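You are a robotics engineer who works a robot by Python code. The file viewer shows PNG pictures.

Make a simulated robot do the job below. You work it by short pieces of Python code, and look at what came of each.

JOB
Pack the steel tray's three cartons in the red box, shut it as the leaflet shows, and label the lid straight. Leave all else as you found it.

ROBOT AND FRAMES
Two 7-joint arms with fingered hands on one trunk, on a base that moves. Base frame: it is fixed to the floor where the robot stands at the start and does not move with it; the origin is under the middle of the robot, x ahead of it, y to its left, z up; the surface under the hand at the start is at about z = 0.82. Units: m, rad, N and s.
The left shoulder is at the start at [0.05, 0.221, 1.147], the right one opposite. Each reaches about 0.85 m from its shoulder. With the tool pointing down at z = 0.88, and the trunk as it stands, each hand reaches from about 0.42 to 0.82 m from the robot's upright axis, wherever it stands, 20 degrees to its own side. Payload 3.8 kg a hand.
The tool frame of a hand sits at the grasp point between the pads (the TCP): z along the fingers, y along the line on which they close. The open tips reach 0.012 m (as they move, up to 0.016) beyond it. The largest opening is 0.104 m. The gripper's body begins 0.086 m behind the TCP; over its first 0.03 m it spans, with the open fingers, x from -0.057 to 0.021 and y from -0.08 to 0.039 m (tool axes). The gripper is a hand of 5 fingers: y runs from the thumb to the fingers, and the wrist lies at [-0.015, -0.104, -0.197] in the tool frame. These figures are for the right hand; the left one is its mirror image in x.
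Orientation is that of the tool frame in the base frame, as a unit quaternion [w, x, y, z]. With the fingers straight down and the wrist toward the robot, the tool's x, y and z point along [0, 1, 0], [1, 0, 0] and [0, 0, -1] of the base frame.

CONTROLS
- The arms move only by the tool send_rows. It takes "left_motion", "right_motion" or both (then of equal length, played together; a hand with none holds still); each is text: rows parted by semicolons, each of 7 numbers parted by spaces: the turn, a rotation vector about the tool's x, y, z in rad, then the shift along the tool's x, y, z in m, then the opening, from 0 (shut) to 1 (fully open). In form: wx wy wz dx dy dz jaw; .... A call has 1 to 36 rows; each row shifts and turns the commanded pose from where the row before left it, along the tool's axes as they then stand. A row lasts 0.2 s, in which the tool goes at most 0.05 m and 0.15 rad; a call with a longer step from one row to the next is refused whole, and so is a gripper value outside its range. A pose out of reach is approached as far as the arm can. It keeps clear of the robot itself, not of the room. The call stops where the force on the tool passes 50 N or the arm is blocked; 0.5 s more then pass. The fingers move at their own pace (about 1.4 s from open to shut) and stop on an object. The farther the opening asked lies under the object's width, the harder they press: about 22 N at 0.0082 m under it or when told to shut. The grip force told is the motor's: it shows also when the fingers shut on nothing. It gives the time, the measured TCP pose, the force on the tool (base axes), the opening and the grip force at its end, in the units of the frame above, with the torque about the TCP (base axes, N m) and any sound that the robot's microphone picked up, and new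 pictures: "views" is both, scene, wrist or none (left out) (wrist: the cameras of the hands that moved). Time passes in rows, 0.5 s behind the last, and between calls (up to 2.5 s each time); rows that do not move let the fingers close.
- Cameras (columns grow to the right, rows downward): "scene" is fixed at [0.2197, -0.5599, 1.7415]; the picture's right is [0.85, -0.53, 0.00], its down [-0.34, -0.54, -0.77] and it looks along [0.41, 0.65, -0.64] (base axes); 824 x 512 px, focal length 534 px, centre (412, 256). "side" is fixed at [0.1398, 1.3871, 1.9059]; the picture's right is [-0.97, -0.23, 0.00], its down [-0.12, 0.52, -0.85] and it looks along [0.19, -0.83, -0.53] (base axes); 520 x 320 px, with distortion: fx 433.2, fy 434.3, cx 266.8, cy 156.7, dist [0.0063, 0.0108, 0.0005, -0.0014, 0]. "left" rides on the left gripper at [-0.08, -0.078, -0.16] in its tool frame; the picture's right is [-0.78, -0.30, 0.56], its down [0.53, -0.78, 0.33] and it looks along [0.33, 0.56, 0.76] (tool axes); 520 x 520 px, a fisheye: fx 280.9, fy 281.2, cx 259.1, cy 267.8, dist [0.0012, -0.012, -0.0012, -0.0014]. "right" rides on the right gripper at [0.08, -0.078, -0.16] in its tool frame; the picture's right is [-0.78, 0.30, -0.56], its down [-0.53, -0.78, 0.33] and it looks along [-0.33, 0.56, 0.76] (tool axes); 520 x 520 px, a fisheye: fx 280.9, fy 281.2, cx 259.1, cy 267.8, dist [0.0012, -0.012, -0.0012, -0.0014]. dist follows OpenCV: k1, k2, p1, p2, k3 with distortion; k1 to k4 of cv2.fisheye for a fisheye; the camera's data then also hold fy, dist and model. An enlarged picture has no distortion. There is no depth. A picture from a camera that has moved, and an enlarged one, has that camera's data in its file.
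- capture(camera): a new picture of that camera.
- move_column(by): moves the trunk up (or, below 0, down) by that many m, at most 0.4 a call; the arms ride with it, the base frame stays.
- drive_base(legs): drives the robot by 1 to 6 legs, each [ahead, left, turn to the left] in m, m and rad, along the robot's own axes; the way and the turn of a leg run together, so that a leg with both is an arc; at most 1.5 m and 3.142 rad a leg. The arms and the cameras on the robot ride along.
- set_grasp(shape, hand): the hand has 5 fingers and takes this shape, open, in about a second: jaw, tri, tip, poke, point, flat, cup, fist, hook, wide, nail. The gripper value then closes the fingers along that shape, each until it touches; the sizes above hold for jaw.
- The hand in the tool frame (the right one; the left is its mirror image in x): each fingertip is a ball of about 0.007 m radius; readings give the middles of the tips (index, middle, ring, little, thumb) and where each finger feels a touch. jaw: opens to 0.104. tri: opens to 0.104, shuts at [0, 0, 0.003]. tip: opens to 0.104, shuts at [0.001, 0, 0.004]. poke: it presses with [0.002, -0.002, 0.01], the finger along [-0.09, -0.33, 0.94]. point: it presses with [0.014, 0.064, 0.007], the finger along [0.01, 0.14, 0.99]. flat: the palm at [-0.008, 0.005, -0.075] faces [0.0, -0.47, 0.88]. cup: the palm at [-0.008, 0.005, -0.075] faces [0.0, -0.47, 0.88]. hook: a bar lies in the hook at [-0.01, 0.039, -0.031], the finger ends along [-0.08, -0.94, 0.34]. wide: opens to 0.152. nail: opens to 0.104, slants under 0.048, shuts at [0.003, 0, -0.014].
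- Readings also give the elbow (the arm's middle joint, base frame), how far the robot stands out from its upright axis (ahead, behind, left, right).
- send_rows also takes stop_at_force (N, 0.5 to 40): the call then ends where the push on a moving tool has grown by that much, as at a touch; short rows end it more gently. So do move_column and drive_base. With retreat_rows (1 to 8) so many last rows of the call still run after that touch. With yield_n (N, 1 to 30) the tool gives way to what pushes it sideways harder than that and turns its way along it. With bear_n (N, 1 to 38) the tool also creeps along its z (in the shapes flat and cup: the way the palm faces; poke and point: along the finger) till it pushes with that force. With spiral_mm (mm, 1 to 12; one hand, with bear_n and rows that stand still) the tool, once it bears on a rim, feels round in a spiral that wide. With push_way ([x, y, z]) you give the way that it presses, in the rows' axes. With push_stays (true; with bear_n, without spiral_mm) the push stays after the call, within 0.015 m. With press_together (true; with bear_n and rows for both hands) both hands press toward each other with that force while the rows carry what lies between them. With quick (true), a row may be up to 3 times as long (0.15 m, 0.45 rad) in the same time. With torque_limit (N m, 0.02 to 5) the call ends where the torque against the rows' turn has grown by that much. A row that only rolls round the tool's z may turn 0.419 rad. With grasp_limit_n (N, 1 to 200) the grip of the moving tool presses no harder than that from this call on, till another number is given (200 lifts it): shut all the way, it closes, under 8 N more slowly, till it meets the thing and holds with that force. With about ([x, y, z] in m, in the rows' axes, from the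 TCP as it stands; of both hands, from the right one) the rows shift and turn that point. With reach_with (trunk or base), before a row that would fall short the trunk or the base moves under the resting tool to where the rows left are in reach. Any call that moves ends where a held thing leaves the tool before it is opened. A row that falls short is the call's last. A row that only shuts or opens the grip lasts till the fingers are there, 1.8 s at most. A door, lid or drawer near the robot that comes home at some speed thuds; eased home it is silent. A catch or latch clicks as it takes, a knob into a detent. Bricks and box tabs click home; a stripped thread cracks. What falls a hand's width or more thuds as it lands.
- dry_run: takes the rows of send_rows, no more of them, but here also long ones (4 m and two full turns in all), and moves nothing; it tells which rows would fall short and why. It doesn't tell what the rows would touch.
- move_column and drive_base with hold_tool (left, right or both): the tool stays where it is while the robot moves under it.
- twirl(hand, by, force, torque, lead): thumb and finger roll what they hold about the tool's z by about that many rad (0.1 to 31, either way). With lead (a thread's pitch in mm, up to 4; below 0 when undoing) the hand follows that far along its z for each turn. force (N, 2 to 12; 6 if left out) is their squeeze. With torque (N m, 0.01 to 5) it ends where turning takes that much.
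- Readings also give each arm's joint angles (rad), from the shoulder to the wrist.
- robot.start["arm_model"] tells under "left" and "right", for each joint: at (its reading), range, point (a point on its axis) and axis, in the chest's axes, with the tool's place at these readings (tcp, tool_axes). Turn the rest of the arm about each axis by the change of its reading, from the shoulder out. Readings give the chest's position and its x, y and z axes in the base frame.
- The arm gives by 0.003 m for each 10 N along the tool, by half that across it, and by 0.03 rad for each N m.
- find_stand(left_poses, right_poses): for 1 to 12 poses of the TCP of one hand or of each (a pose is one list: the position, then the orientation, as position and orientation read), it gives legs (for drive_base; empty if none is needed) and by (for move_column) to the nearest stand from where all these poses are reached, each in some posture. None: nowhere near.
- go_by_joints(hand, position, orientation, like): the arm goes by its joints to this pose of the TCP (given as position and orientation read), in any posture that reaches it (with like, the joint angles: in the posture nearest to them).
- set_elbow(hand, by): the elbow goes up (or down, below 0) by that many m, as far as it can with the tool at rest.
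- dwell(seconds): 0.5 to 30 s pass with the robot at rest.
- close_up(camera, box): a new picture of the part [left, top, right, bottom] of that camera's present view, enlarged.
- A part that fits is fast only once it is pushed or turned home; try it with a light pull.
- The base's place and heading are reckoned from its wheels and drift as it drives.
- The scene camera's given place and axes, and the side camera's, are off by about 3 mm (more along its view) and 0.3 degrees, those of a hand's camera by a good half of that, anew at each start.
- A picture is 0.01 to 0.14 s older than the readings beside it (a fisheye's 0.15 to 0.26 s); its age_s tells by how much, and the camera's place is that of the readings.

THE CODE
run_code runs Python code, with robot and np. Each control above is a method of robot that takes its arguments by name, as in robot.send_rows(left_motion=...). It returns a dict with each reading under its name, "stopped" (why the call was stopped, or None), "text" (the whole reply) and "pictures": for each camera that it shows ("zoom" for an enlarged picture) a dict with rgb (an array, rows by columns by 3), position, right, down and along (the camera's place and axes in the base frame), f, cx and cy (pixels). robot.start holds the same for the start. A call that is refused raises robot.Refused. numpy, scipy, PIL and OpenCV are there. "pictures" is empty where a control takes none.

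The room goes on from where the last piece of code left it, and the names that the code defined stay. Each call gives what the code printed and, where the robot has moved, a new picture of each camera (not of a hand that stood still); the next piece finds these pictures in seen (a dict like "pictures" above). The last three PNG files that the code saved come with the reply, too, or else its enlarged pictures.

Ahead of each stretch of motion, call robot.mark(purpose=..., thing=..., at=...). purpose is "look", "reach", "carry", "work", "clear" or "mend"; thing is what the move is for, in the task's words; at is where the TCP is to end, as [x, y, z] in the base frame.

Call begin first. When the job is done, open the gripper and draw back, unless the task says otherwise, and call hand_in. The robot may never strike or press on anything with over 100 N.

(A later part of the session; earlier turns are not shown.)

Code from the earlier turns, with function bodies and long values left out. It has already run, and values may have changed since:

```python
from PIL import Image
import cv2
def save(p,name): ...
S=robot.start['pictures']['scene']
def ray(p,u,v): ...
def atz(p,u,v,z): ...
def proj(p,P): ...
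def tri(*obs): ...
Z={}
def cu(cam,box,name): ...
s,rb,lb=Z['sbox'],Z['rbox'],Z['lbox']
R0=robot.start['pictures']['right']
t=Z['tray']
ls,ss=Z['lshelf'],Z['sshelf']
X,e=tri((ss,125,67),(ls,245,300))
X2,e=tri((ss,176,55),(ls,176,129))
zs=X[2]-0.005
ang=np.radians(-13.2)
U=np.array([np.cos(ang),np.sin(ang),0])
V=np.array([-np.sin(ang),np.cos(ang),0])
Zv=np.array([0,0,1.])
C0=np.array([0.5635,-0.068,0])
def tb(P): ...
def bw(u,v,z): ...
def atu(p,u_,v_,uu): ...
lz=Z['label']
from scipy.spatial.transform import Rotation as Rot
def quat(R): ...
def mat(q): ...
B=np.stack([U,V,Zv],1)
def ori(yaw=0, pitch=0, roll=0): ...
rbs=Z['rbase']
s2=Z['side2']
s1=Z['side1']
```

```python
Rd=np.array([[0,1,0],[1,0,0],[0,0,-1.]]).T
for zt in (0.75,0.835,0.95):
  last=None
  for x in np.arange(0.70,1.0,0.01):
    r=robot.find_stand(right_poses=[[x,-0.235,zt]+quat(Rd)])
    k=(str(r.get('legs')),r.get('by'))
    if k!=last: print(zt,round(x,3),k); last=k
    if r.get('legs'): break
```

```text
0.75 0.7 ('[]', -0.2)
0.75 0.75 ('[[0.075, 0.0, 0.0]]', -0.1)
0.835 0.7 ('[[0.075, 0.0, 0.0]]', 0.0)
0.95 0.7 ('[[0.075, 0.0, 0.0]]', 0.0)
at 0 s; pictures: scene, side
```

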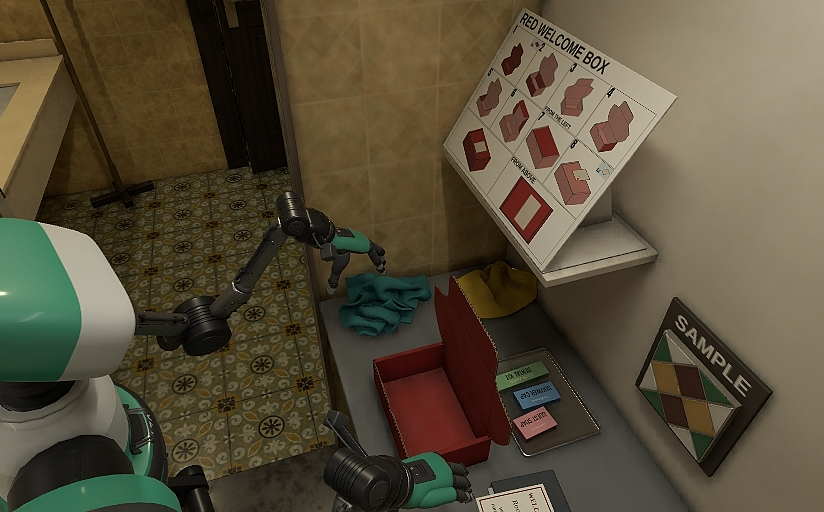

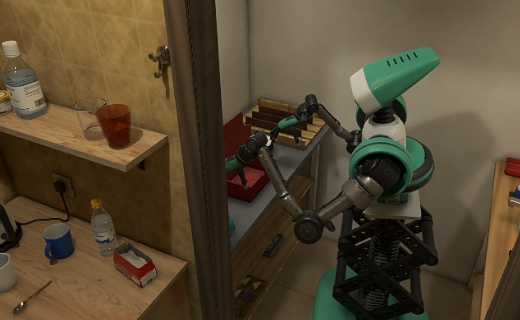

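```python
state=dict(robot.start)
def pose(h): return np.array(state[h+'_position'],float), mat(state[h+'_orientation'])
def step(p0,R0,p1,R1,jaw):
    w=Rot.from_matrix(R0.T@R1).as_rotvec(); d=R0.T@(p1-p0)
    return ' '.join(f'{x:.5f}' for x in list(w)+list(d))+f' {jaw:.4f}'
p0,R0_=pose('right')
for x in (0.70,0.74,0.76,0.78,0.80,0.83,0.86,0.9):
    r=robot.dry_run(right_motion=step(p0,R0_,np.array([x,-0.235,0.835]),Rd,1)); print(x,r['text'])
print(r.keys())
```

```text
0.7 every row is in reach
right fingertips at the last pose, as now bent (base frame): [[0.757, -0.228, 0.832], [0.758, -0.245, 0.831], [0.758, -0.262, 0.835], [0.756, -0.277, 0.854], [0.64, -0.234, 0.833]]
0.74 every row is in reach
right fingertips at the last pose, as now bent (base frame): [[0.797, -0.228, 0.832], [0.798, -0.245, 0.831], [0.798, -0.262, 0.835], [0.796, -0.277, 0.854], [0.68, -0.234, 0.833]]
0.76 every row is in reach
right fingertips at the last pose, as now bent (base frame): [[0.817, -0.228, 0.832], [0.818, -0.245, 0.831], [0.818, -0.262, 0.835], [0.816, -0.277, 0.854], [0.7, -0.234, 0.833]]
0.78 right hand would fall short: row 1 (row 1: the arm is stretched; short by 0.013 m and 0.0 rad; the last pose is in reach with the trunk moved by -0.15 m; with reach_with the robot looks for a place from which the rows are in reach)
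right fingertips at the last pose, as now bent (base frame): [[0.837, -0.228, 0.832], [0.838, -0.245, 0.831], [0.838, -0.262, 0.835], [0.836, -0.277, 0.854], [0.72, -0.234, 0.833]]
0.8 right hand would fall short: row 1 (row 1: the arm is stretched; short by 0.033 m and 0.0 rad; the last pose is in reach with the trunk moved by -0.2 m; with reach_with the robot looks for a place from which the rows are in reach)
right fingertips at the last pose, as now bent (base frame): [[0.857, -0.228, 0.832], [0.858, -0.245, 0.831], [0.858, -0.262, 0.835], [0.856, -0.277, 0.854], [0.74, -0.234, 0.833]]
0.83 right hand would fall short: row 1 (row 1: the arm is stretched; short by 0.063 m and 0.0 rad; the last pose is in reach with the trunk moved by -0.15 m; with reach_with the robot looks for a place from which the rows are in reach)
right fingertips at the last pose, as now bent (base frame): [[0.887, -0.228, 0.832], [0.888, -0.245, 0.831], [0.888, -0.262, 0.835], [0.886, -0.277, 0.854], [0.77, -0.234, 0.833]]
0.86 right hand would fall short: row 1 (row 1: the arm is stretched; short by 0.092 m and 0.0 rad; no clear posture reaches the last pose from here; it does with the base 0.1 m ahead and 0.0 to the left and the trunk moved by -0.15; with reach_with the robot looks for a place from which the rows are in reach)
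right fingertips at the last pose, as now bent (base frame): [[0.917, -0.228, 0.832], [0.918, -0.245, 0.831], [0.918, -0.262, 0.835], [0.916, -0.277, 0.854], [0.8, -0.234, 0.833]]
0.9 right hand would fall short: row 1 (row 1: the arm is stretched; short by 0.132 m and 0.0 rad; no clear posture reaches the last pose from here; it does with the base 0.2 m ahead and 0.0 to the left; with reach_with the robot looks for a place from which the rows are in reach)
right fingertips at the last pose, as now bent (base frame): [[0.957, -0.228, 0.832], [0.958, -0.245, 0.831], [0.958, -0.262, 0.835], [0.956, -0.277, 0.854], [0.84, -0.234, 0.833]]
dict_keys(['stopped', 'text', 'right hand would fall short', 'right fingertips at the last pose, as now bent (base frame)', 'pictures'])
at 0 s; pictures: scene, side
```

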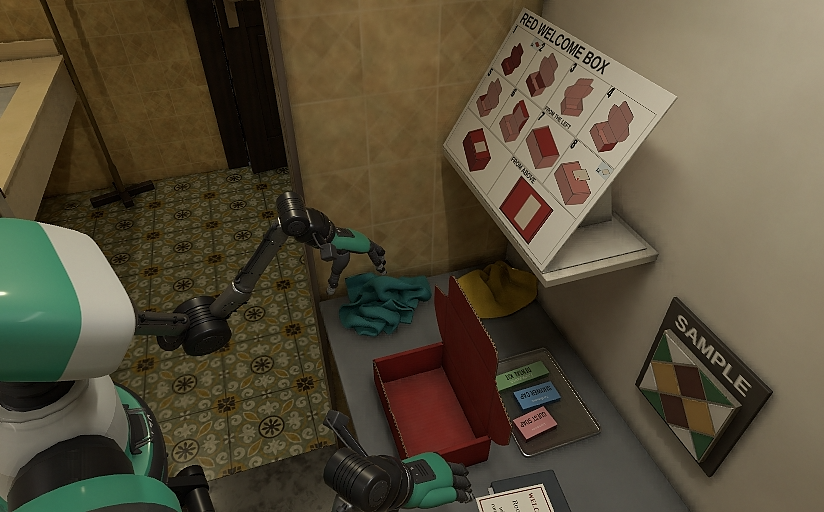

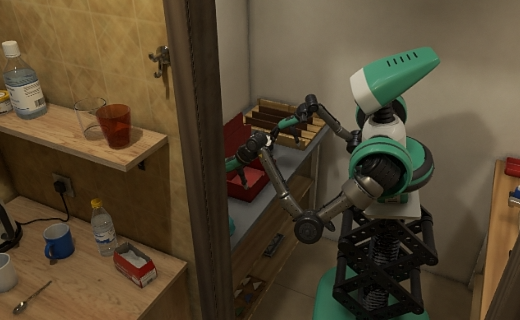

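```python
from scipy.optimize import least_squares
AM=robot.start['arm_model']
def fk(h,q,chest):
    m=AM[h]; R=np.eye(3); p=np.zeros(3); pts=[]; axs=[]
    for i in range(7):
        a=np.array(m['axis'][i]);a/=np.linalg.norm(a); c=np.array(m['point'][i])
        pts.append(R@c+p); axs.append(R@a)
        Ri=Rot.from_rotvec(a*(q[i]-m['at'][i])).as_matrix()
        p=p+R@(c-Ri@c); R=R@Ri
    cp,cR=chest
    T=R@np.array(m['tcp'])+p; TR=R@np.array(m['tool_axes']).T
    return cp+cR@T, cR@TR, np.array([cp+cR@x for x in pts]), np.array([cR@x for x in axs])
def chest_of(s): 
    M=np.array(s['chest axes']).T; u_,_,v_=np.linalg.svd(M); return np.array(s['chest position']),u_@v_
ch=chest_of(state)
for h in ('left','right'):
    o=fk(h,state[h+'_joint angles'],ch); print(o[0],o[1].round(2),o[2][3])
def ik(h,p,R,chest,q0,elz=None,w=0.02):
    rg=np.array(AM[h]['range']); q0=np.clip(np.array(q0,float),rg[:,0]+1e-3,rg[:,1]-1e-3)
    def f(q):
        T,TR,pts,_=fk(h,q,chest)
        e=list((T-p)*10)+list(Rot.from_matrix(TR@R.T).as_rotvec()*2)+list((q-q0)*w*0.2)
        if elz is not None: e.append((pts[3][2]-elz)*1.0)
        return e
    r=least_squares(f,q0,bounds=(rg[:,0],rg[:,1])); T,TR,pts,ax=fk(h,r.x,chest)
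    return r.x,np.linalg.norm(T-p),np.linalg.norm(Rot.from_matrix(TR@R.T).as_rotvec()),pts
def chest_guess(u,v,z,bow,fw):
    return bw(u+fw,v,z), B@Rot.from_euler('y',bow,degrees=True).as_matrix()
# lid outline points (box axes)
lidpts=[]
for v in np.linspace(-0.169,0.169,35):
    a=abs(v); top=1.105 if a<=0.1001 else 1.027-(a-0.105)*0.28; bot=0.82 if a<0.117 else 0.897+(a-0.117)*1.15
    for z in np.linspace(bot,top,20): lidpts.append(bw(0.074,v,z))
lidpts=np.array(lidpts)
def segd(P,a,b):
    t_=np.clip((P-a)@(b-a)/((b-a)@(b-a)),0,1); return np.min(np.linalg.norm(P-a-t_[:,None]*(b-a),axis=1))
for bu,bv in ((-0.41,-0.06),(-0.41,-0.12)):
 for zc,bow,fw in ((1.05,14,0.05),(1.0,18,0.075)):
  cg=chest_guess(bu,bv,zc,bow,fw)
  for n,c in dict(green=(0.205,0.024),blue=(0.23,-0.03),pink=(0.189,-0.084),box=(0,0.045)).items():
    out=[]
    for elz in (0.95,1.03,1.1,1.2):
        q,e,er,pts=ik('right',bw(*c,0.835),ori(90),cg,[1.0,1.0,0.5,1.0,0.0,-1.2,0.4],elz)
        out.append(f"el{tb(pts[3]).round(2)} e{e:.3f} d{segd(lidpts,pts[3],pts[5]):.3f}")
    print(bv,zc,n,' | '.join(out))
print('green centre',tb(atz(t,303,136,0.838)),tb(atz(t,318,157,0.838)),'blue',tb(atz(t,376,213,0.838)),tb(atz(t,392,243,0.838)))
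```

```text
[0.5524 0.1885 0.9952] [[ 0.  1.  0.]
 [ 1. -0. -0.]
 [-0.  0. -1.]] [0.2499 0.2857 0.9423]
[ 0.4336 -0.2423  0.9357] [[ 0.  1. -0.]
 [ 1. -0. -0.]
 [-0. -0. -1.]] [ 0.1208 -0.3709  0.9048]
-0.06 1.05 green el[-0.04 -0.26  0.95] e0.000 d0.010 | el[-0.03 -0.3   1.03] e0.000 d0.036 | el[-0.03 -0.28  1.1 ] e0.000 d0.060 | el[-0.04 -0.27  1.12] e0.001 d0.065
-0.06 1.05 blue el[-0.04 -0.27  0.95] e0.000 d0.043 | el[-0.03 -0.32  1.03] e0.000 d0.069 | el[-0.03 -0.3   1.1 ] e0.000 d0.079 | el[-0.04 -0.29  1.11] e0.001 d0.081
-0.06 1.05 pink el[-0.06 -0.37  0.95] e0.000 d0.090 | el[-0.05 -0.4   1.03] e0.000 d0.100 | el[-0.05 -0.38  1.1 ] e0.000 d0.103 | el[-0.06 -0.36  1.14] e0.000 d0.102
-0.06 1.05 box el[-0.06 -0.37  0.95] e0.000 d0.059 | el[-0.05 -0.38  1.03] e0.000 d0.059 | el[-0.05 -0.38  1.1 ] e0.000 d0.059 | el[-0.08 -0.33  1.2 ] e0.000 d0.059
-0.06 1.0 green el[-0.01 -0.3   0.95] e0.000 d0.039 | el[-0.01 -0.32  1.03] e0.000 d0.049 | el[-0.03 -0.29  1.1 ] e0.000 d0.063 | el[-0.03 -0.29  1.1 ] e0.001 d0.064
-0.06 1.0 blue el[-0.01 -0.33  0.95] e0.000 d0.075 | el[-0.01 -0.34  1.03] e0.000 d0.082 | el[-0.03 -0.31  1.1 ] e0.000 d0.084 | el[-0.03 -0.31  1.1 ] e0.001 d0.084
-0.06 1.0 pink el[-0.03 -0.4   0.95] e0.000 d0.102 | el[-0.04 -0.41  1.03] e0.000 d0.105 | el[-0.05 -0.39  1.1 ] e0.000 d0.105 | el[-0.05 -0.37  1.13] e0.000 d0.103
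-0.06 1.0 box el[-0.02 -0.38  0.95] e0.000 d0.059 | el[-0.03 -0.39  1.03] e0.000 d0.059 | el[-0.04 -0.38  1.1 ] e0.000 d0.059 | el[-0.1  -0.32  1.2 ] e0.000 d0.059
-0.12 1.05 green el[-0.07 -0.22  0.95] e0.000 d0.003 | el[-0.03 -0.29  1.03] e0.000 d0.034 | el[-0.04 -0.27  1.09] e0.000 d0.055 | el[-0.04 -0.28  1.1 ] e0.001 d0.057
-0.12 1.05 blue el[-0.06 -0.24  0.96] e0.000 d0.026 | el[-0.03 -0.32  1.03] e0.000 d0.070 | el[-0.03 -0.3   1.09] e0.000 d0.076 | el[-0.03 -0.3   1.09] e0.001 d0.078
-0.12 1.05 pink el[-0.05 -0.39  0.95] e0.000 d0.096 | el[-0.04 -0.41  1.03] e0.000 d0.105 | el[-0.04 -0.4   1.1 ] e0.000 d0.108 | el[-0.05 -0.38  1.14] e0.001 d0.106
-0.12 1.05 box el[-0.04 -0.37  0.95] e0.000 d0.059 | el[-0.03 -0.39  1.03] e0.000 d0.059 | el[-0.04 -0.38  1.1 ] e0.000 d0.059 | el[-0.07 -0.33  1.2 ] e0.000 d0.059
-0.12 1.0 green el[-0.01 -0.3   0.95] e0.000 d0.038 | el[-0.01 -0.32  1.03] e0.000 d0.049 | el[-0.02 -0.29  1.09] e0.000 d0.058 | el[-0.03 -0.3   1.09] e0.001 d0.059
-0.12 1.0 blue el[-0.01 -0.33  0.95] e0.000 d0.078 | el[-0.01 -0.35  1.03] e0.000 d0.087 | el[-0.02 -0.32  1.08] e0.000 d0.086 | el[-0.02 -0.33  1.09] e0.001 d0.086
-0.12 1.0 pink el[-0.02 -0.42  0.95] e0.000 d0.107 | el[-0.02 -0.43  1.03] e0.000 d0.111 | el[-0.03 -0.41  1.1 ] e0.000 d0.110 | el[-0.04 -0.39  1.12] e0.001 d0.108
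-0.12 1.0 box el[-0.01 -0.38  0.95] e0.000 d0.059 | el[-0.01 -0.39  1.03] e0.000 d0.059 | el[-0.03 -0.38  1.1 ] e0.000 d0.059 | el[-0.09 -0.33  1.19] e0.000 d0.059
green centre [0.2132 0.0311 0.838 ] [0.2143 0.0169 0.838 ] blue [ 0.2254 -0.0226  0.838 ] [ 0.2242 -0.0406  0.838 ]
at 0 s; pictures: none, as the robot has not moved
```

```python
from scipy.interpolate import PchipInterpolator
JAW={'left':1.0,'right':1.0}
def upd(r,show=True):
    for k,v in r.items():
        if k!='pictures': state[k]=v
    if show:
        print('t',r.get('t'),'stopped:',r.get('stopped'))
        for h in ('left','right'):
            if h+'_position' in r:
                print(' ',h,'box',tb(r[h+'_position']),'F',r.get(h+'_force'),'gap',r.get(h+'_finger_gap'),'grip',r.get(h+'_gripper_force'),'elbow',tb(r[h+'_elbow']).round(3),'q',r.get(h+'_joint angles'))
        for k in r:
            if 'sound' in k or 'touch' in k or 'short' in k or 'heard' in k: print(' ',k,r[k])
    return r
def dense(h,wps,v,w,start=None):
    p,R=pose(h) if start is None else start[:2]
    j=JAW[h] if start is None else start[2]
    P=[p];Rs=[R];J=[j]
    for wp in wps:
        P.append(np.array(wp[0],float) if wp[0] is not None else P[-1]); Rs.append(wp[1] if len(wp)>1 and wp[1] is not None else Rs[-1]); J.append(wp[2] if len(wp)>2 and wp[2] is not None else J[-1])
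    s=[0]
    for i in range(1,len(P)):
        s.append(s[-1]+max(np.linalg.norm(P[i]-P[i-1])/v,Rot.from_matrix(Rs[i-1].T@Rs[i]).magnitude()/w,abs(J[i]-J[i-1])/0.15,0.05))
    s=np.array(s)
    Pb=np.array([tb(x) for x in P])
    fp=PchipInterpolator(s,Pb); fj=PchipInterpolator(s,J)
    def at(x):
        x=min(max(x,0),s[-1]); i=min(np.searchsorted(s,x,side='right')-1,len(s)-2); a=(x-s[i])/(s[i+1]-s[i])
        return bw(*fp(x)), Rs[i]@Rot.from_rotvec(a*Rot.from_matrix(Rs[i].T@Rs[i+1]).as_rotvec()).as_matrix(), float(np.clip(fj(x),0,1))
    return at,s[-1]
def samples(at,L,n,ease=True):
    sp=np.ones(n)
    if ease and n>=4: sp[0]=0.5; sp[-1]=0.35; sp[-2]=0.75
    return [at(x) for x in np.concatenate([[0],np.cumsum(sp)/sp.sum()*L])]
def torows(S_): return [step(a[0],a[1],b[0],b[1],b[2]) for a,b in zip(S_[:-1],S_[1:])]
def okrows(S_): return all(np.linalg.norm(a[0]-b[0])<0.0495 and Rot.from_matrix(a[1].T@b[1]).magnitude()<0.148 for a,b in zip(S_[:-1],S_[1:]))
PLAN={}
def plan(left=None,right=None,v=0.036,w=0.125,n=None,hold=0,ease=True):
    D={h:dense(h,x,v,w) for h,x in (('left',left),('right',right)) if x}
    n=n or int(np.ceil(max(L for _,L in D.values())+(0.9 if ease else 0)))
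    while True:
        SS={h:samples(at,L,n,ease) for h,(at,L) in D.items()}
        if all(okrows(x) for x in SS.values()): break
        n+=1
    for h in SS: SS[h]=SS[h]+[SS[h][-1]]*hold
    PLAN.clear(); PLAN.update(SS)
    return {h+'_motion':'; '.join(torows(x)) for h,x in SS.items()}
def dry(**k):
    m=plan(**k); r=robot.dry_run(**m); print(len(next(iter(PLAN.values())))-1,'rows:',r['text'].split('\n')[0] if 'short' not in r['text'] else r['text']); return m
def go(left=None,right=None,v=0.036,w=0.125,n=None,hold=0,ease=True,show=True,**kw):
    m=plan(left,right,v,w,n,hold,ease)
    kw.setdefault('views','none')
    r=robot.send_rows(**m,**kw)
    for h in PLAN: JAW[h]=PLAN[h][-1][2]
    return upd(r,show)
def mark(purpose,thing,at): robot.mark(purpose=purpose,thing=thing,at=[float(x) for x in at])
print('frame foot',tb(atz(S,338,443,0)),tb(atz(S,322,300,0.82)))
m=dry(left=[([0.50,0.245,1.09],Rd)],right=[([0.45,-0.25,1.10],ori(85+13.2),0.6)])
q=state['right_joint angles']
for p,R,j in PLAN['right'][1:]:
    q,e,er,pts=ik('right',p,R,ch,q); 
print(q,e,pts[3])
```

```text
frame foot [-0.1385  0.5089  0.    ] [-0.1295  0.3963  0.82  ]
13 rows: every row is in reach
[ 1.1358  0.782  -0.2447  1.701   1.7244 -2.0071 -0.6716] 8.230298665744881e-08 [ 0.2427 -0.4213  1.055 ]
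at 0 s; pictures: scene, side
```

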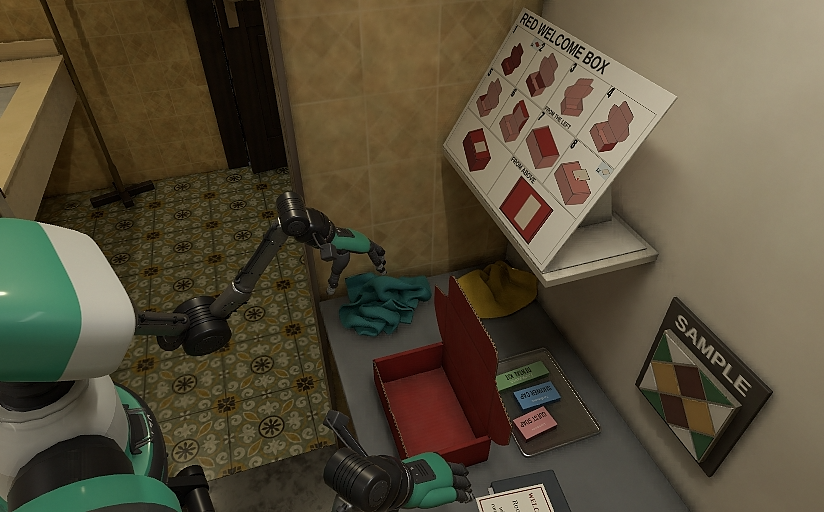

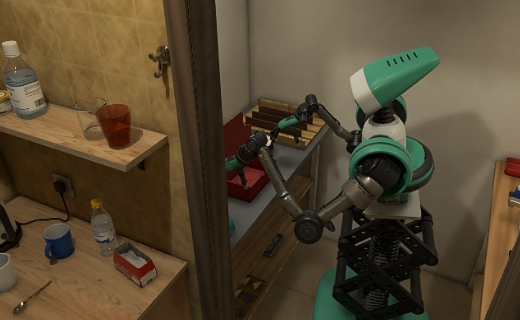

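```python
mark('reach','cartons on the steel tray',[0.45,-0.25,1.10])
r=go(left=[([0.50,0.245,1.09],Rd)],right=[([0.45,-0.25,1.10],ori(85+13.2),0.5)])
print(r['text'])
```

```text
t 3.1 stopped: None
  left box [-0.134   0.2902  1.0888] F [0.7, -0.5, -0.2] gap 0.1038 grip 0.0 elbow [-0.413  0.38   1.025] q [1.038, 0.674, -0.255, 2.046, 0.798, -2.011, 0.534]
  right box [-0.0706 -0.2034  1.1015] F [-0.5, -0.5, -0.5] gap 0.0523 grip 0.1 elbow [-0.242 -0.451  1.086] q [1.218, 0.944, -0.438, 1.712, 1.866, -1.859, -0.696]
t: 3.1
left_position: [0.4993, 0.2451, 1.0888]
left_orientation: [0.0, 0.707, 0.707, 0.0]
left_force: [0.7, -0.5, -0.2]
left_moment: [-0.02, -0.01, 0.03]
left_finger_gap: 0.1038
left_gripper_force: 0.0
left_shape: jaw
left_fingertips: [[-0.0055, 0.058, 0.0031], [0.0112, 0.0585, 0.0042], [0.0278, 0.06, 0.0], [0.0427, 0.0567, -0.0188], [-0.0005, -0.0591, 0.0021]]
left_joint angles: [1.038, 0.674, -0.255, 2.046, 0.798, -2.011, 0.534]
left_elbow: [0.2481, 0.3967, 1.0252]
right_position: [0.4483, -0.2499, 1.1015]
right_orientation: [-0.002, 0.045, 0.999, 0.0]
right_force: [-0.5, -0.5, -0.5]
right_moment: [-0.02, 0.01, 0.02]
right_finger_gap: 0.0523
right_gripper_force: 0.1
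right_shape: jaw
right_fingertips: [[0.0064, 0.0335, 0.0035], [-0.011, 0.0325, 0.0042], [-0.0275, 0.0333, 0.0004], [-0.0433, 0.0356, -0.0121], [0.0001, -0.0342, 0.0037]]
right_joint angles: [1.218, 0.944, -0.438, 1.712, 1.866, -1.859, -0.696]
right_elbow: [0.2245, -0.4516, 1.0856]
left joints allow a turn about the tool's z of: [2.793, -2.618]
right joints allow a turn about the tool's z of: [3.84, -1.92]
trunk travel left (down, up): [-0.225, 0.231]
robot x, y, heading: [0.0015, 0.002, -0.001]
stands out: [0.577, 0.324, 0.475, 0.527]
chest position: [0.0105, -0.0004, 1.1526]
chest axes: [[0.9901, 0.0, -0.1401], [0.0, 1.0, 0.0001], [0.1401, -0.0001, 0.9901]]
at 3 s; pictures: scene, right, left, side
```

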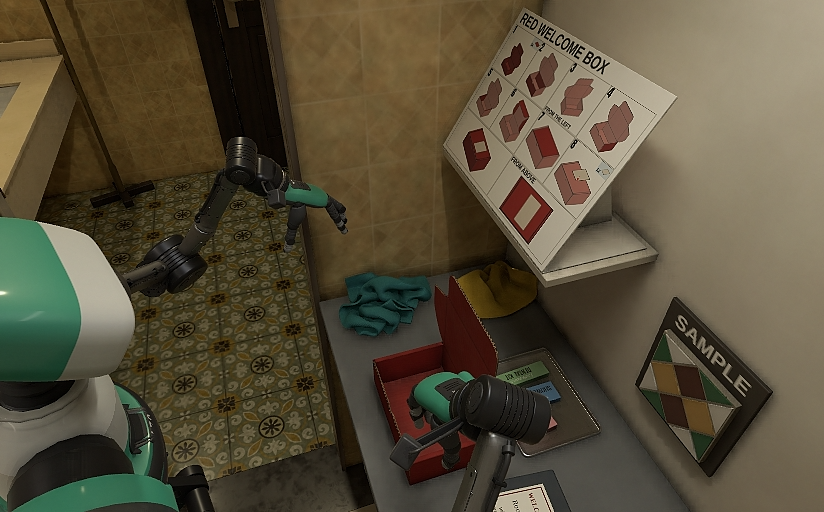

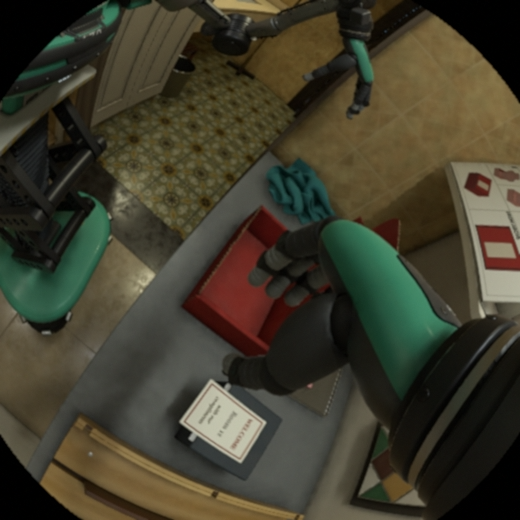

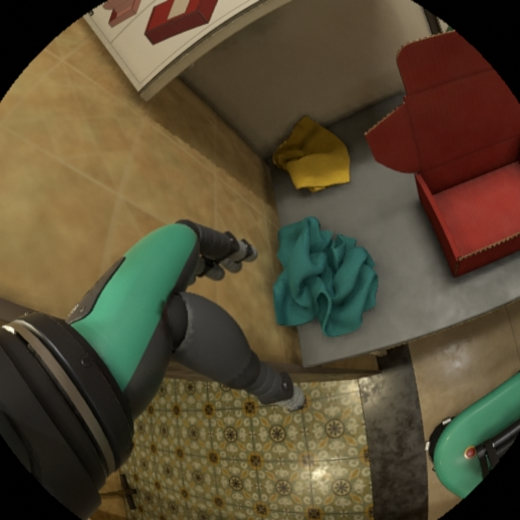

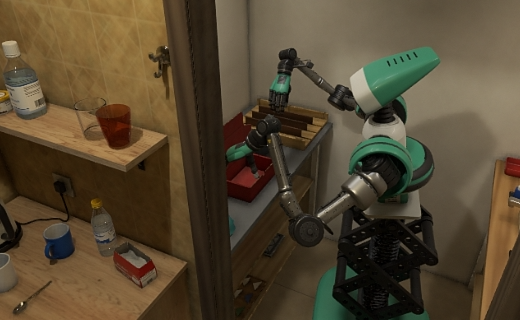

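```python
R1=seen['right'];L1=seen['left']
cu('right',[160,360,300,500],'rlabel2')
cu('right',[0,150,200,350],'rbase2')
cu('right',[430,140,520,320],'rleaf')
def chest_at(u,v,head,z=1.152,bow=8.1,fw=0.0096):
    Rz=B@Rot.from_euler('z',head,degrees=True).as_matrix()
    return bw(u,v,z)+Rz@np.array([fw,0,0]), Rz@Rot.from_euler('y',bow,degrees=True).as_matrix()
for head,bu in ((13,-0.43),(22,-0.44),(30,-0.45)):
 for bv in (-0.06,-0.12,-0.18):
  cg=chest_at(bu,bv,head); out=[]
  for elz in (1.05,1.1,1.15,1.2):
        q,e,er,pts=ik('right',bw(0.205,0.024,0.835),ori(90),cg,[1.2,0.9,-0.4,1.0,1.5,-1.2,-0.6],elz)
        out.append(f"el{tb(pts[3]).round(2)} e{e:.3f} d{segd(lidpts,pts[3],pts[5]):.3f}")
  print(head,bv,' | '.join(out))
```

```text
13 -0.06 el[-0.06 -0.26  1.05] e0.000 d0.032 | el[-0.04 -0.27  1.1 ] e0.000 d0.057 | el[-0.04 -0.25  1.15] e0.000 d0.063 | el[-0.04 -0.24  1.15] e0.001 d0.062
13 -0.12 el[-0.07 -0.24  1.05] e0.000 d0.028 | el[-0.05 -0.25  1.1 ] e0.000 d0.054 | el[-0.05 -0.24  1.13] e0.000 d0.059 | el[-0.05 -0.25  1.13] e0.001 d0.060
13 -0.18 el[-0.08 -0.25  1.09] e0.009 d0.041 | el[-0.08 -0.24  1.09] e0.009 d0.044 | el[-0.08 -0.24  1.1 ] e0.009 d0.047 | el[-0.07 -0.25  1.1 ] e0.009 d0.048
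22 -0.06 el[-0.04 -0.29  1.05] e0.000 d0.039 | el[-0.03 -0.29  1.1 ] e0.000 d0.063 | el[-0.02 -0.27  1.15] e0.000 d0.077 | el[-0.02 -0.26  1.18] e0.000 d0.071
22 -0.12 el[-0.04 -0.29  1.05] e0.000 d0.040 | el[-0.02 -0.29  1.1 ] e0.000 d0.064 | el[-0.02 -0.27  1.15] e0.000 d0.077 | el[-0.02 -0.27  1.16] e0.000 d0.074
22 -0.18 el[-0.06 -0.26  1.05] e0.000 d0.032 | el[-0.04 -0.28  1.1 ] e0.000 d0.059 | el[-0.04 -0.26  1.13] e0.000 d0.069 | el[-0.04 -0.27  1.13] e0.001 d0.070
30 -0.06 el[-0.03 -0.3   1.05] e0.000 d0.043 | el[-0.02 -0.3   1.1 ] e0.000 d0.066 | el[-0.01 -0.29  1.15] e0.000 d0.083 | el[-0.01 -0.26  1.19] e0.000 d0.075
30 -0.12 el[-0.02 -0.3   1.05] e0.000 d0.047 | el[-0.01 -0.31  1.1 ] e0.000 d0.070 | el[-0.   -0.29  1.15] e0.000 d0.087 | el[-0.01 -0.27  1.18] e0.000 d0.080
30 -0.18 el[-0.02 -0.3   1.05] e0.000 d0.046 | el[-0.01 -0.31  1.1 ] e0.000 d0.069 | el[-0.01 -0.29  1.15] e0.000 d0.083 | el[-0.01 -0.28  1.16] e0.001 d0.081
at 3 s; pictures: rlabel2.png, rbase2.png, rleaf.png
```

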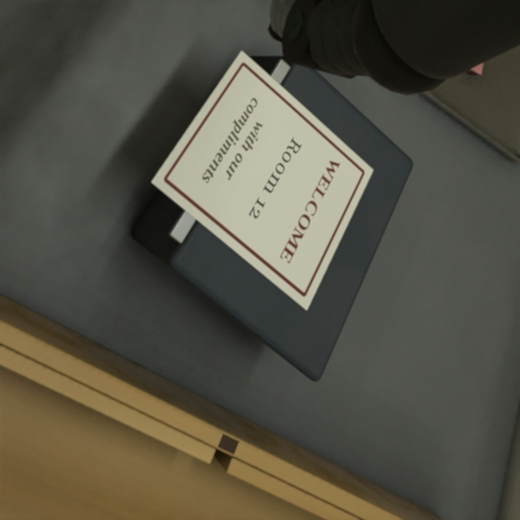

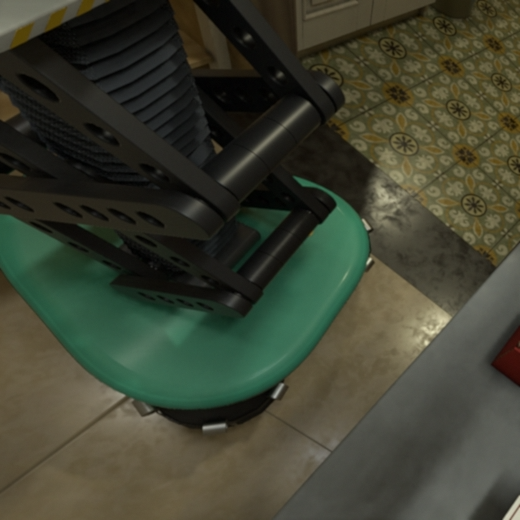

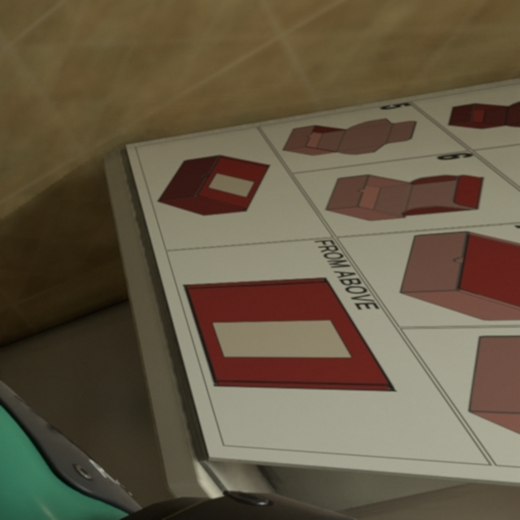

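```python
r2=Z['rlabel2']
for n,a,b in (('near-left',(184,441),(242,51)),('far-left',(529,367),(373,170)),('stand far-left',(582,293),(413,163)),('W',(470,424),(335,163)),('bar',(246,390),(281,60))):
    X,e=tri((lz,*a),(r2,*b)); print(n,tb(X),e)
zl=0.895
print('label',[tb(atz(r2,*p,zl)) for p in [(242,51),(373,170),(307,309),(151,182)]])
print('stand',[tb(atz(r2,*p,zl-0.002)) for p in [(413,163),(317,381),(170,262),(169,233),(180,243)]])
rb2=Z['rbase2']
for z in (0.15,0.22,0.28):
    P=np.array([atz(rb2,*p,z)[:2] for p in [(345,200),(369,235),(363,275),(330,335),(290,378),(230,406),(160,407),(90,375),(20,300)]]); print(z,P.round(3).tolist())
print('wheel',[atz(rb2,*p,0.08)[:2] for p in [(371,225),(372,262),(280,390),(215,428),(143,408)]])
print(tri((rb2,280,390),(rbs,283,195)),tri((rb2,215,428),(rbs,305,228)),tri((rb2,372,262),(rbs,122,147)))
print('frame',[tb(atz(L1,*p,0.82)) for p in [(304,366),(275,215)]])
print('rack',[tb(atz(R1,*p,0.9)) for p in [(78,419),(300,517)]])
```

```text
near-left [ 0.0044 -0.2068  0.897 ] [0.0006, 0.0006]
far-left [ 0.1182 -0.2201  0.8959] [0.0006, 0.0006]
stand far-left [ 0.1485 -0.2023  0.8916] [0.0009, 0.0009]
W [ 0.0936 -0.2281  0.8913] [0.0001, 0.0001]
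bar [ 0.0297 -0.1982  0.8964] [0.0008, 0.0008]
label [array([ 0.0047, -0.2067,  0.895 ]), array([ 0.1183, -0.2204,  0.895 ]), array([ 0.109 , -0.2957,  0.895 ]), array([-0.005 , -0.2825,  0.895 ])]
stand [array([ 0.1467, -0.2034,  0.893 ]), array([ 0.132 , -0.3199,  0.893 ]), array([ 0.0252, -0.3066,  0.893 ]), array([ 0.0175, -0.2968,  0.893 ]), array([ 0.0254, -0.2981,  0.893 ])]
0.15 [[0.081, 0.32], [0.175, 0.26], [0.218, 0.149], [0.233, -0.024], [0.216, -0.143], [0.156, -0.232], [0.065, -0.269], [-0.05, -0.252], [-0.201, -0.173]]
0.22 [[0.099, 0.28], [0.187, 0.224], [0.227, 0.12], [0.241, -0.043], [0.225, -0.154], [0.169, -0.237], [0.083, -0.272], [-0.024, -0.257], [-0.166, -0.182]]
0.28 [[0.114, 0.246], [0.197, 0.192], [0.235, 0.094], [0.248, -0.059], [0.233, -0.164], [0.18, -0.242], [0.099, -0.275], [-0.002, -0.26], [-0.135, -0.19]]
wheel [array([0.1522, 0.3285]), array([0.2086, 0.2255]), array([ 0.2038, -0.1637]), array([ 0.1453, -0.2737]), array([ 0.0249, -0.276 ])]
(array([ 0.2178, -0.1773,  0.1833]), [0.0001, 0.0001]) (array([ 0.1616, -0.2772,  0.1726]), [0.0008, 0.0008]) (array([0.2301, 0.1485, 0.2473]), [0.0003, 0.0003])
frame [array([-0.1366,  0.3874,  0.82  ]), array([0.1772, 0.3939, 0.82  ])]
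rack [array([-0.1176, -0.3524,  0.9   ]), array([ 0.2716, -0.3565,  0.9   ])]
at 3 s; pictures: none, as the robot has not moved
```

```python
mark('reach','cartons on the steel tray',bw(0.075,-0.21,1.10))
r=upd(robot.drive_base(legs=[[0.108,-0.095,0.12]]))
print(r['robot x, y, heading'],tb(list(r['robot x, y, heading'][:2])+[0]),r['chest position'])
```

```text
t 5.0 stopped: None
  left box [-0.0487  0.2809  1.0885] F [0.3, -0.2, -0.4] gap 0.1038 grip 0.1 elbow [-0.338  0.336  1.024] q [1.038, 0.674, -0.253, 2.046, 0.798, -2.011, 0.532]
  right box [ 0.0763 -0.201   1.1005] F [-0.5, 0.3, 0.0] gap 0.0523 grip 0.1 elbow [-0.068 -0.468  1.082] q [1.216, 0.944, -0.436, 1.714, 1.866, -1.857, -0.695]
[0.1103, -0.0904, 0.126] [-0.4361 -0.1253  0.    ] [0.1252, -0.0878, 1.1542]
at 5 s; pictures: scene, right, left, side
```

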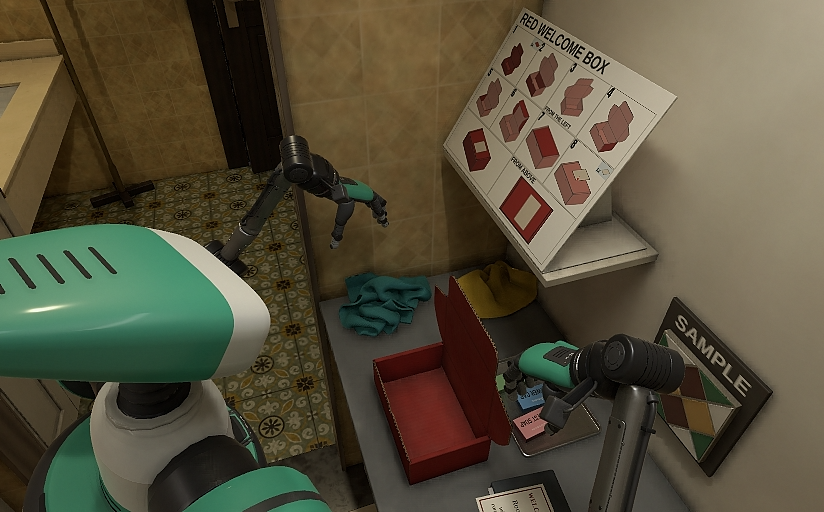

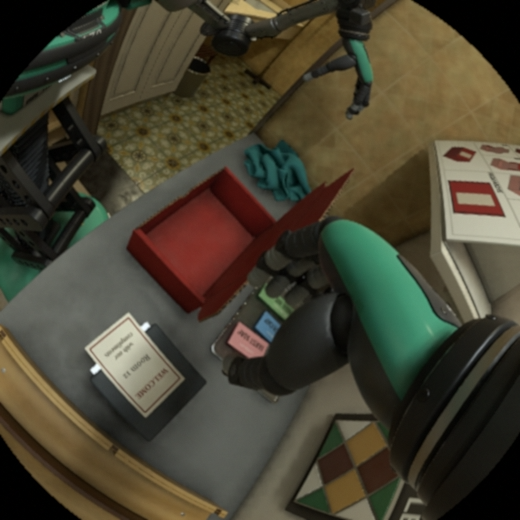

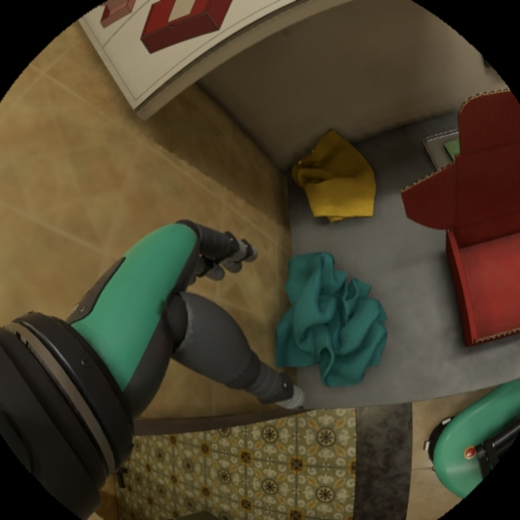

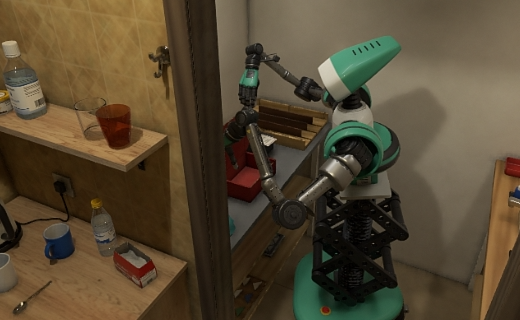

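```python
cu('right',[70,290,220,440],'rlabel3')
cu('right',[195,265,315,385],'rtray')
cu('right',[115,150,365,330],'rbox3')
```

```text
at 5 s; pictures: rlabel3.png, rtray.png, rbox3.png
```

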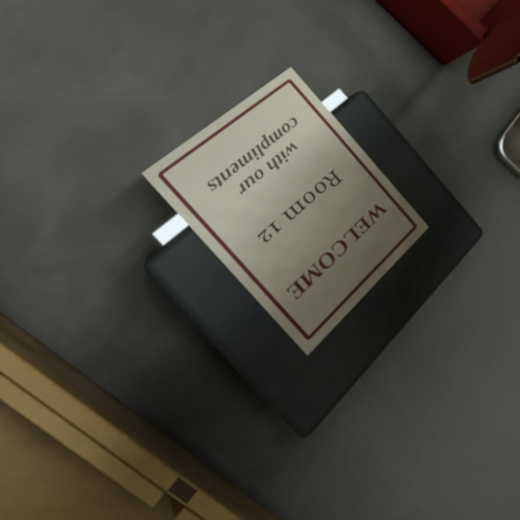

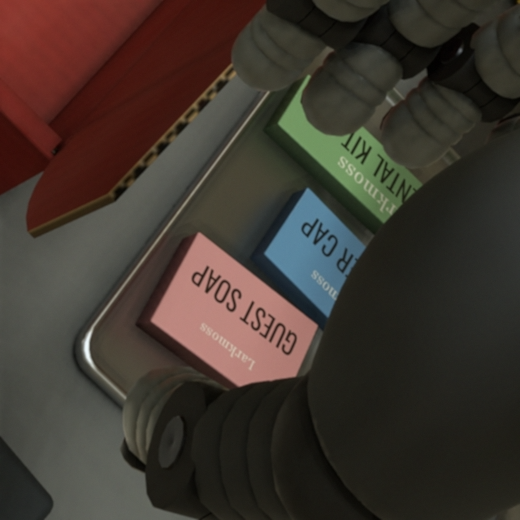

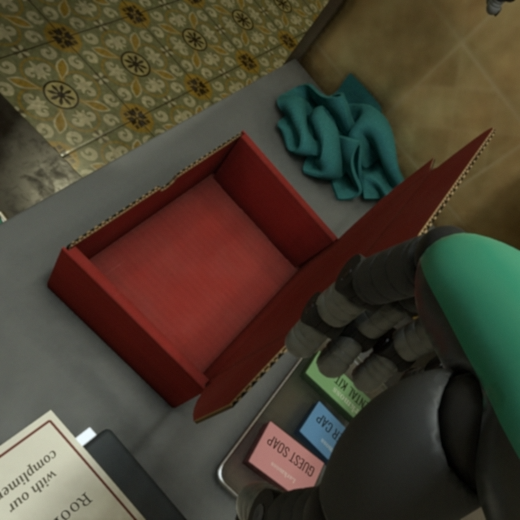

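```python
r3,rt,rb3=Z['rlabel3'],Z['rtray'],Z['rbox3']
print('label',[tb(atz(r3,*p,0.896)) for p in [(291,67),(429,227),(308,355),(142,173)]])
print('box top',[tb(atz(rb3,*p,0.896)) for p in [(243,131),(63,249),(203,389),(338,238)]])
print('box bot',[tb(atz(rb3,*p,0.82)) for p in [(48,285),(173,407)]])
print('floor',[tb(atz(rb3,*p,0.823)) for p in [(215,175),(297,268)]])
for z in (0.836,0.84):
  print(z,'pink',[tb(atz(rt,*p,z)) for p in [(198,232),(319,326),(150,319)]],'blue',tb(atz(rt,307,187,z)),'green',tb(atz(rt,277,122,z)))
  print('  scene pink',[tb(atz(t,*p,z)) for p in [(280,328),(405,271),(335,407)]],tb(atz(t,283,214,z)))
for a,b in [((198,232),(182,240)),((150,319),(137,325)),((307,187),(293,195)),((277,122),(265,129))]:
    Bp=atz(rt,*b,0.823); o,d=ray(rt,*a); k=((Bp-o)[:2]@d[:2])/(d[:2]@d[:2]); print(tb(o+k*d))
for a,b in [((198,232),(280,328)),((319,326),(405,271)),((150,319),(335,407)),((307,187),(283,214))]:
    X,e=tri((rt,*a),(t,*b)); print(tb(X),e)
```

```text
label [array([ 0.0052, -0.208 ,  0.896 ]), array([ 0.1184, -0.2216,  0.896 ]), array([ 0.1091, -0.2969,  0.896 ]), array([-0.0039, -0.2832,  0.896 ])]
box top [array([-0.0744,  0.1132,  0.896 ]), array([-0.0755, -0.1201,  0.896 ]), array([ 0.0715, -0.122 ,  0.896 ]), array([0.0725, 0.1131, 0.896 ])]
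box bot [array([-0.0771, -0.1168,  0.82  ]), array([ 0.0729, -0.1185,  0.82  ])]
floor [array([-0.0699,  0.1108,  0.823 ]), array([0.0704, 0.1067, 0.823 ])]
0.836 pink [array([ 0.15  , -0.0684,  0.836 ]), array([ 0.2223, -0.059 ,  0.836 ]), array([ 0.1553, -0.1123,  0.836 ])] blue [ 0.1805 -0.0111  0.836 ] green [0.1497 0.0024 0.836 ]
  scene pink [array([ 0.1516, -0.0644,  0.836 ]), array([ 0.2232, -0.0557,  0.836 ]), array([ 0.1565, -0.1095,  0.836 ])] [ 0.1826 -0.0071  0.836 ]
0.84 pink [array([ 0.1488, -0.0705,  0.84  ]), array([ 0.2204, -0.0612,  0.84  ]), array([ 0.154, -0.114,  0.84 ])] blue [ 0.179  -0.0138  0.84  ] green [ 0.1485 -0.0004  0.84  ]
  scene pink [array([ 0.15  , -0.0666,  0.84  ]), array([ 0.2212, -0.0579,  0.84  ]), array([ 0.1548, -0.1115,  0.84  ])] [ 0.1808 -0.0095  0.84  ]
[ 0.1495 -0.0693  0.8378]
[ 0.1556 -0.1119  0.8352]
[ 0.1807 -0.0108  0.8355]
[0.1503 0.0039 0.834 ]
[ 0.1466 -0.0726  0.8476] [0.0017, 0.0017]
[ 0.2569 -0.0181  0.7656] [0.0014, 0.0014]
[ 0.1485 -0.1202  0.856 ] [0.0008, 0.0008]
[ 0.1859 -0.0023  0.8254] [0.0017, 0.0017]
at 5 s; pictures: none, as the robot has not moved
```

```python
def planeview(p,O,ex,ey,xr,yr,res=0.0004,grid=0.01,name=None,gain=1.5):
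    xs=np.arange(xr[0],xr[1],res);ys=np.arange(yr[0],yr[1],res)
    X,Y=np.meshgrid(xs,ys); P=O+X.reshape(-1,1)*ex+Y.reshape(-1,1)*ey
    uv=proj(p,P).astype(np.float32).reshape(len(ys),len(xs),2)
    im=cv2.remap(np.asarray(p['rgb']).astype(np.uint8),uv[...,0],uv[...,1],cv2.INTER_CUBIC)
    im=np.clip(im.astype(float)*gain,0,255).astype(np.uint8); im=np.ascontiguousarray(im)
    if grid:
        ov=im.copy()
        for g in np.arange(np.ceil(xr[0]/grid)*grid,xr[1],grid):
            i=int(round((g-xr[0])/res)); cv2.line(ov,(i,0),(i,len(ys)),(0,255,255),1)
            if round(g/grid)%2==0: cv2.putText(im,f'{g*1000:.0f}',(i+2,12),0,0.4,(255,255,0),1); cv2.putText(ov,f'{g*1000:.0f}',(i+2,12),0,0.4,(255,255,0),1)
        for g in np.arange(np.ceil(yr[0]/grid)*grid,yr[1],grid):
            i=int(round((g-yr[0])/res)); cv2.line(ov,(0,i),(len(xs),i),(0,255,255),1)
            if round(g/grid)%2==0: cv2.putText(im,f'{g*1000:.0f}',(2,i-2),0,0.4,(255,255,0),1); cv2.putText(ov,f'{g*1000:.0f}',(2,i-2),0,0.4,(255,255,0),1)
        im=cv2.addWeighted(im,0.78,ov,0.22,0)
    if name: Image.fromarray(im).save(name+'.png')
    return im
p,R=pose('right')
planeview(seen['right'],p+0.006*R[:,0],R[:,1],R[:,2],(-0.12,0.1),(-0.15,0.03),res=0.0003,name='hand',gain=2)
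pl,Rl=pose('left')
z=cu('scene',[265,125,405,260],'lh')
planeview(z,pl,Rl[:,1],Rl[:,2],(-0.18,0.1),(-0.26,0.03),res=0.0005,name='hand2',gain=2);
```

```text
at 5 s; pictures: hand.png, lh.png, hand2.png
```

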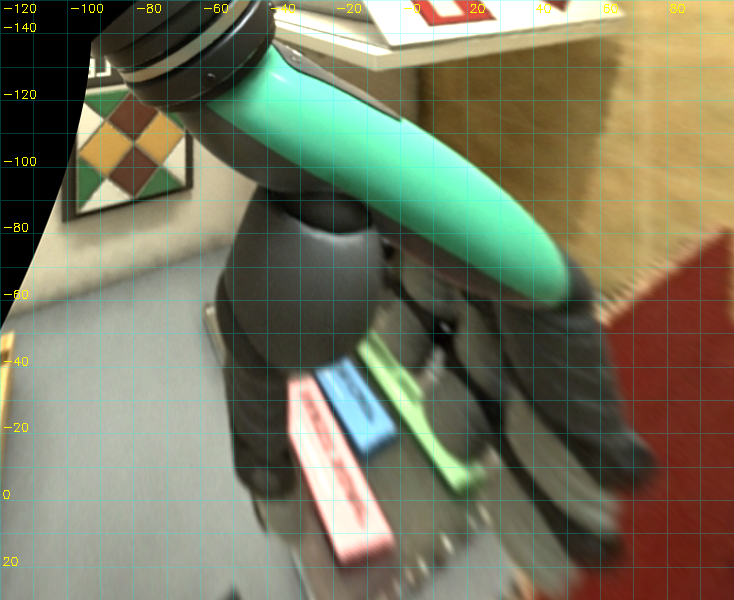

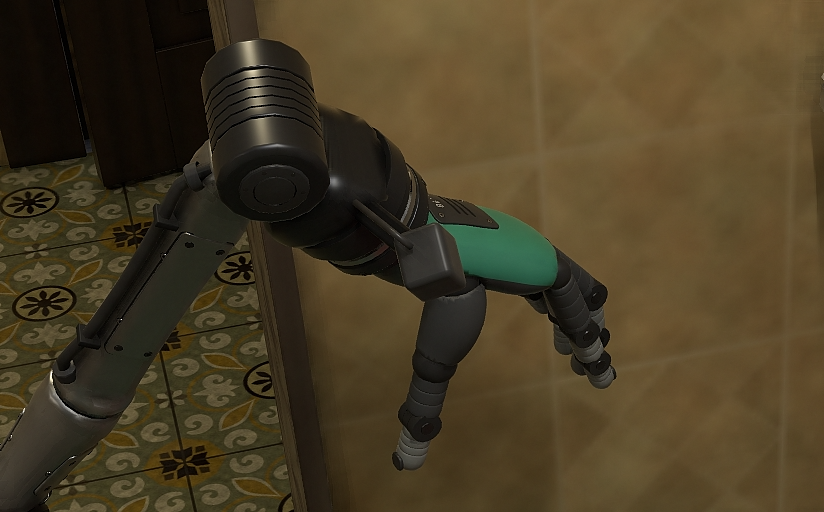

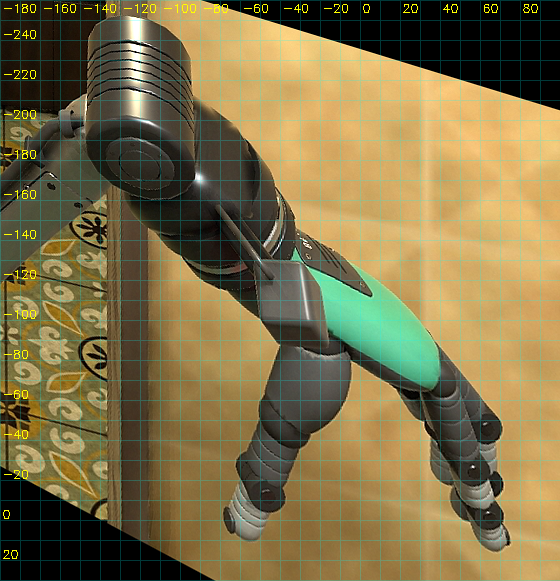

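```python
from scipy.spatial import cKDTree
def slab(u,v,z,d=0.006):
    g=[np.linspace(a,b,max(2,int((b-a)/d)+1)) if b>a else np.array([a]) for a,b in (u,v,z)]
    P=np.stack(np.meshgrid(*g,indexing='ij'),-1).reshape(-1,3)
    e=np.zeros(len(P),bool)
    for i,(a,b) in enumerate((u,v,z)): e|=np.isclose(P[:,i],a)|np.isclose(P[:,i],b)
    return P[e]
def W_(P): return C0+np.asarray(P)@B.T
OBS={}
def setobs(n,P): OBS[n]=cKDTree(W_(P))
lp=[]
for v in np.linspace(-0.171,0.167,70):
    a=abs(v+0.002); top=1.105 if a<=0.1001 else 1.027-(a-0.105)*0.28; bot=0.82 if a<0.117 else 0.897+(a-0.117)*1.15
    for z in np.arange(bot,top,0.005): lp.append((0.073,v,z))
setobs('lid',lp)
setobs('walls',np.vstack([slab((-0.075,-0.072),(-0.119,0.114),(0.82,0.897)),slab((-0.075,0.073),(-0.119,-0.108),(0.82,0.897)),slab((-0.075,0.073),(0.104,0.114),(0.82,0.897))]))
setobs('stand',np.vstack([slab((0.02,0.147),(-0.32,-0.19),(0.82,0.895)),slab((-0.005,0.03),(-0.285,-0.206),(0.896,0.896))]))
setobs('shelf',np.vstack([slab((0.16,0.37),(-0.06,0.39),(1.165,1.195),0.01),np.array([(0.17+0.45*k*0.5,v,1.19+0.45*k*0.87) for k in np.linspace(0,0.8,30) for v in np.linspace(-0.055,0.385,40)])]))
setobs('rack',slab((-0.12,0.28),(-0.68,-0.35),(0.82,0.905),0.012))
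setobs('room',np.vstack([slab((0.35,0.35),(-0.69,0.39),(0.82,1.5),0.015),slab((-0.15,0.36),(0.385,0.5),(0.7,1.6),0.015),slab((-0.8,0.36),(-0.69,-0.69),(0.7,1.6),0.02)]))
setobs('cloth',np.vstack([slab((-0.11,0.1),(0.2,0.38),(0.82,0.87),0.015),slab((0.18,0.35),(0.22,0.38),(0.82,0.87),0.015)]))
def handsph(h,jaw):
    g=jaw*0.104/2+0.0075; S_=[((-0.015,-0.104,-0.197),0.054,'wrist'),((-0.015,-0.068,-0.15),0.037,'flange'),((0.085,-0.085,-0.17),0.024,'cam'),((0,-0.028,-0.065),0.022,'thumb'),((0,-0.5*g-0.022,-0.035),0.012,'thumb'),((0,-g-0.003,-0.015),0.011,'thumb'),((0,-g,0.003),0.008,'thumb')]
    for x in (0.005,-0.018,-0.04):
        for y,z in ((-0.04,-0.115),(-0.015,-0.1),(0.01,-0.085),(0.025,-0.07)): S_.append(((x,y,z),0.018,'palm'))
    for x,dz in ((0.008,0),(-0.011,0),(-0.028,-0.003),(-0.046,-0.015)):
        for y,z,r_ in ((0.038,-0.05,0.011),(0.036+0.2*g,-0.028,0.011),(0.022+0.6*g,-0.012+dz*0.5,0.009),(g,0.004+dz,0.008)): S_.append(((x,y,z),r_,'finger'))
    P=np.array([s_[0] for s_ in S_]); 
    if h=='left': P[:,0]*=-1
    return P,np.array([s_[1] for s_ in S_]),[s_[2] for s_ in S_]
def check(h,S_=None,elz=None,skip=(),verbose=False,chest=None,q=None):
    S_=S_ or PLAN[h]; q=state[h+'_joint angles'] if q is None else q; c=chest or chest_of(state); best={}; els=[]; worst=0
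    for i,(p,R,j) in enumerate(S_):
        q,e,er,pts=ik(h,p,R,c,q,elz); els.append(tb(pts[3])); worst=max(worst,e,er*0.1)
        P,r_,nm=handsph(h,j); P=p+P@R.T
        A=np.array([pts[3]+(pts[5]-pts[3])*k for k in np.linspace(0,1,14)]); ra=np.array([0.052,0.042,0.036,0.034]+[0.03]*10)
        P=np.vstack([P,A]); r_=np.concatenate([r_,ra]); nm=nm+['elbow']+['forearm']*13
        for n,T in OBS.items():
            if n in skip: continue
            d=T.query(P)[0]-r_; k=np.argmin(d)
            if n not in best or d[k]<best[n][0]: best[n]=(round(d[k],3),nm[k],i)
    print(h,{n:b for n,b in best.items() if b[0]<0.04},'ikerr',round(worst,4),'elbow end',els[-1].round(3),'min z',round(min(e[2] for e in els),3),'q',np.round(q,2))
    return q
Rb=ori(90,pitch=10)
print(B.T@Rb)
```

```text
[[-1.      0.      0.    ]
 [ 0.      0.9848  0.1736]
 [ 0.      0.1736 -0.9848]]
at 5 s; pictures: none, as the robot has not moved
```

```python
Rb=ori(90,roll=-10); print(B.T@Rb)
wp=[(bw(0.145,-0.19,1.05),ori(98,roll=-3)),(bw(0.215,-0.135,0.95),ori(92,roll=-8)),(bw(0.236,-0.045,0.875),Rb,0.47)]
m=dry(right=wp+[(bw(0.236,-0.0325,0.835),Rb)])
check('right'); check('right',elz=1.12);
```

```text
[[-0.9848  0.      0.1736]
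 [ 0.      1.     -0.    ]
 [-0.1736  0.     -0.9848]]
12 rows: every row is in reach
right {'lid': (np.float64(0.026), 'cam', 12)} ikerr 0.0 elbow end [-0.049 -0.331  1.012] min z 1.012 q [ 1.11  0.44 -0.77  1.05  1.27 -1.16 -0.99]
right {'lid': (np.float64(0.026), 'cam', 12)} ikerr 0.0 elbow end [-0.019 -0.35   1.12 ] min z 1.12 q [ 1.63  0.58 -1.81  1.05  2.11 -0.75 -1.06]
at 5 s; pictures: scene, side
```

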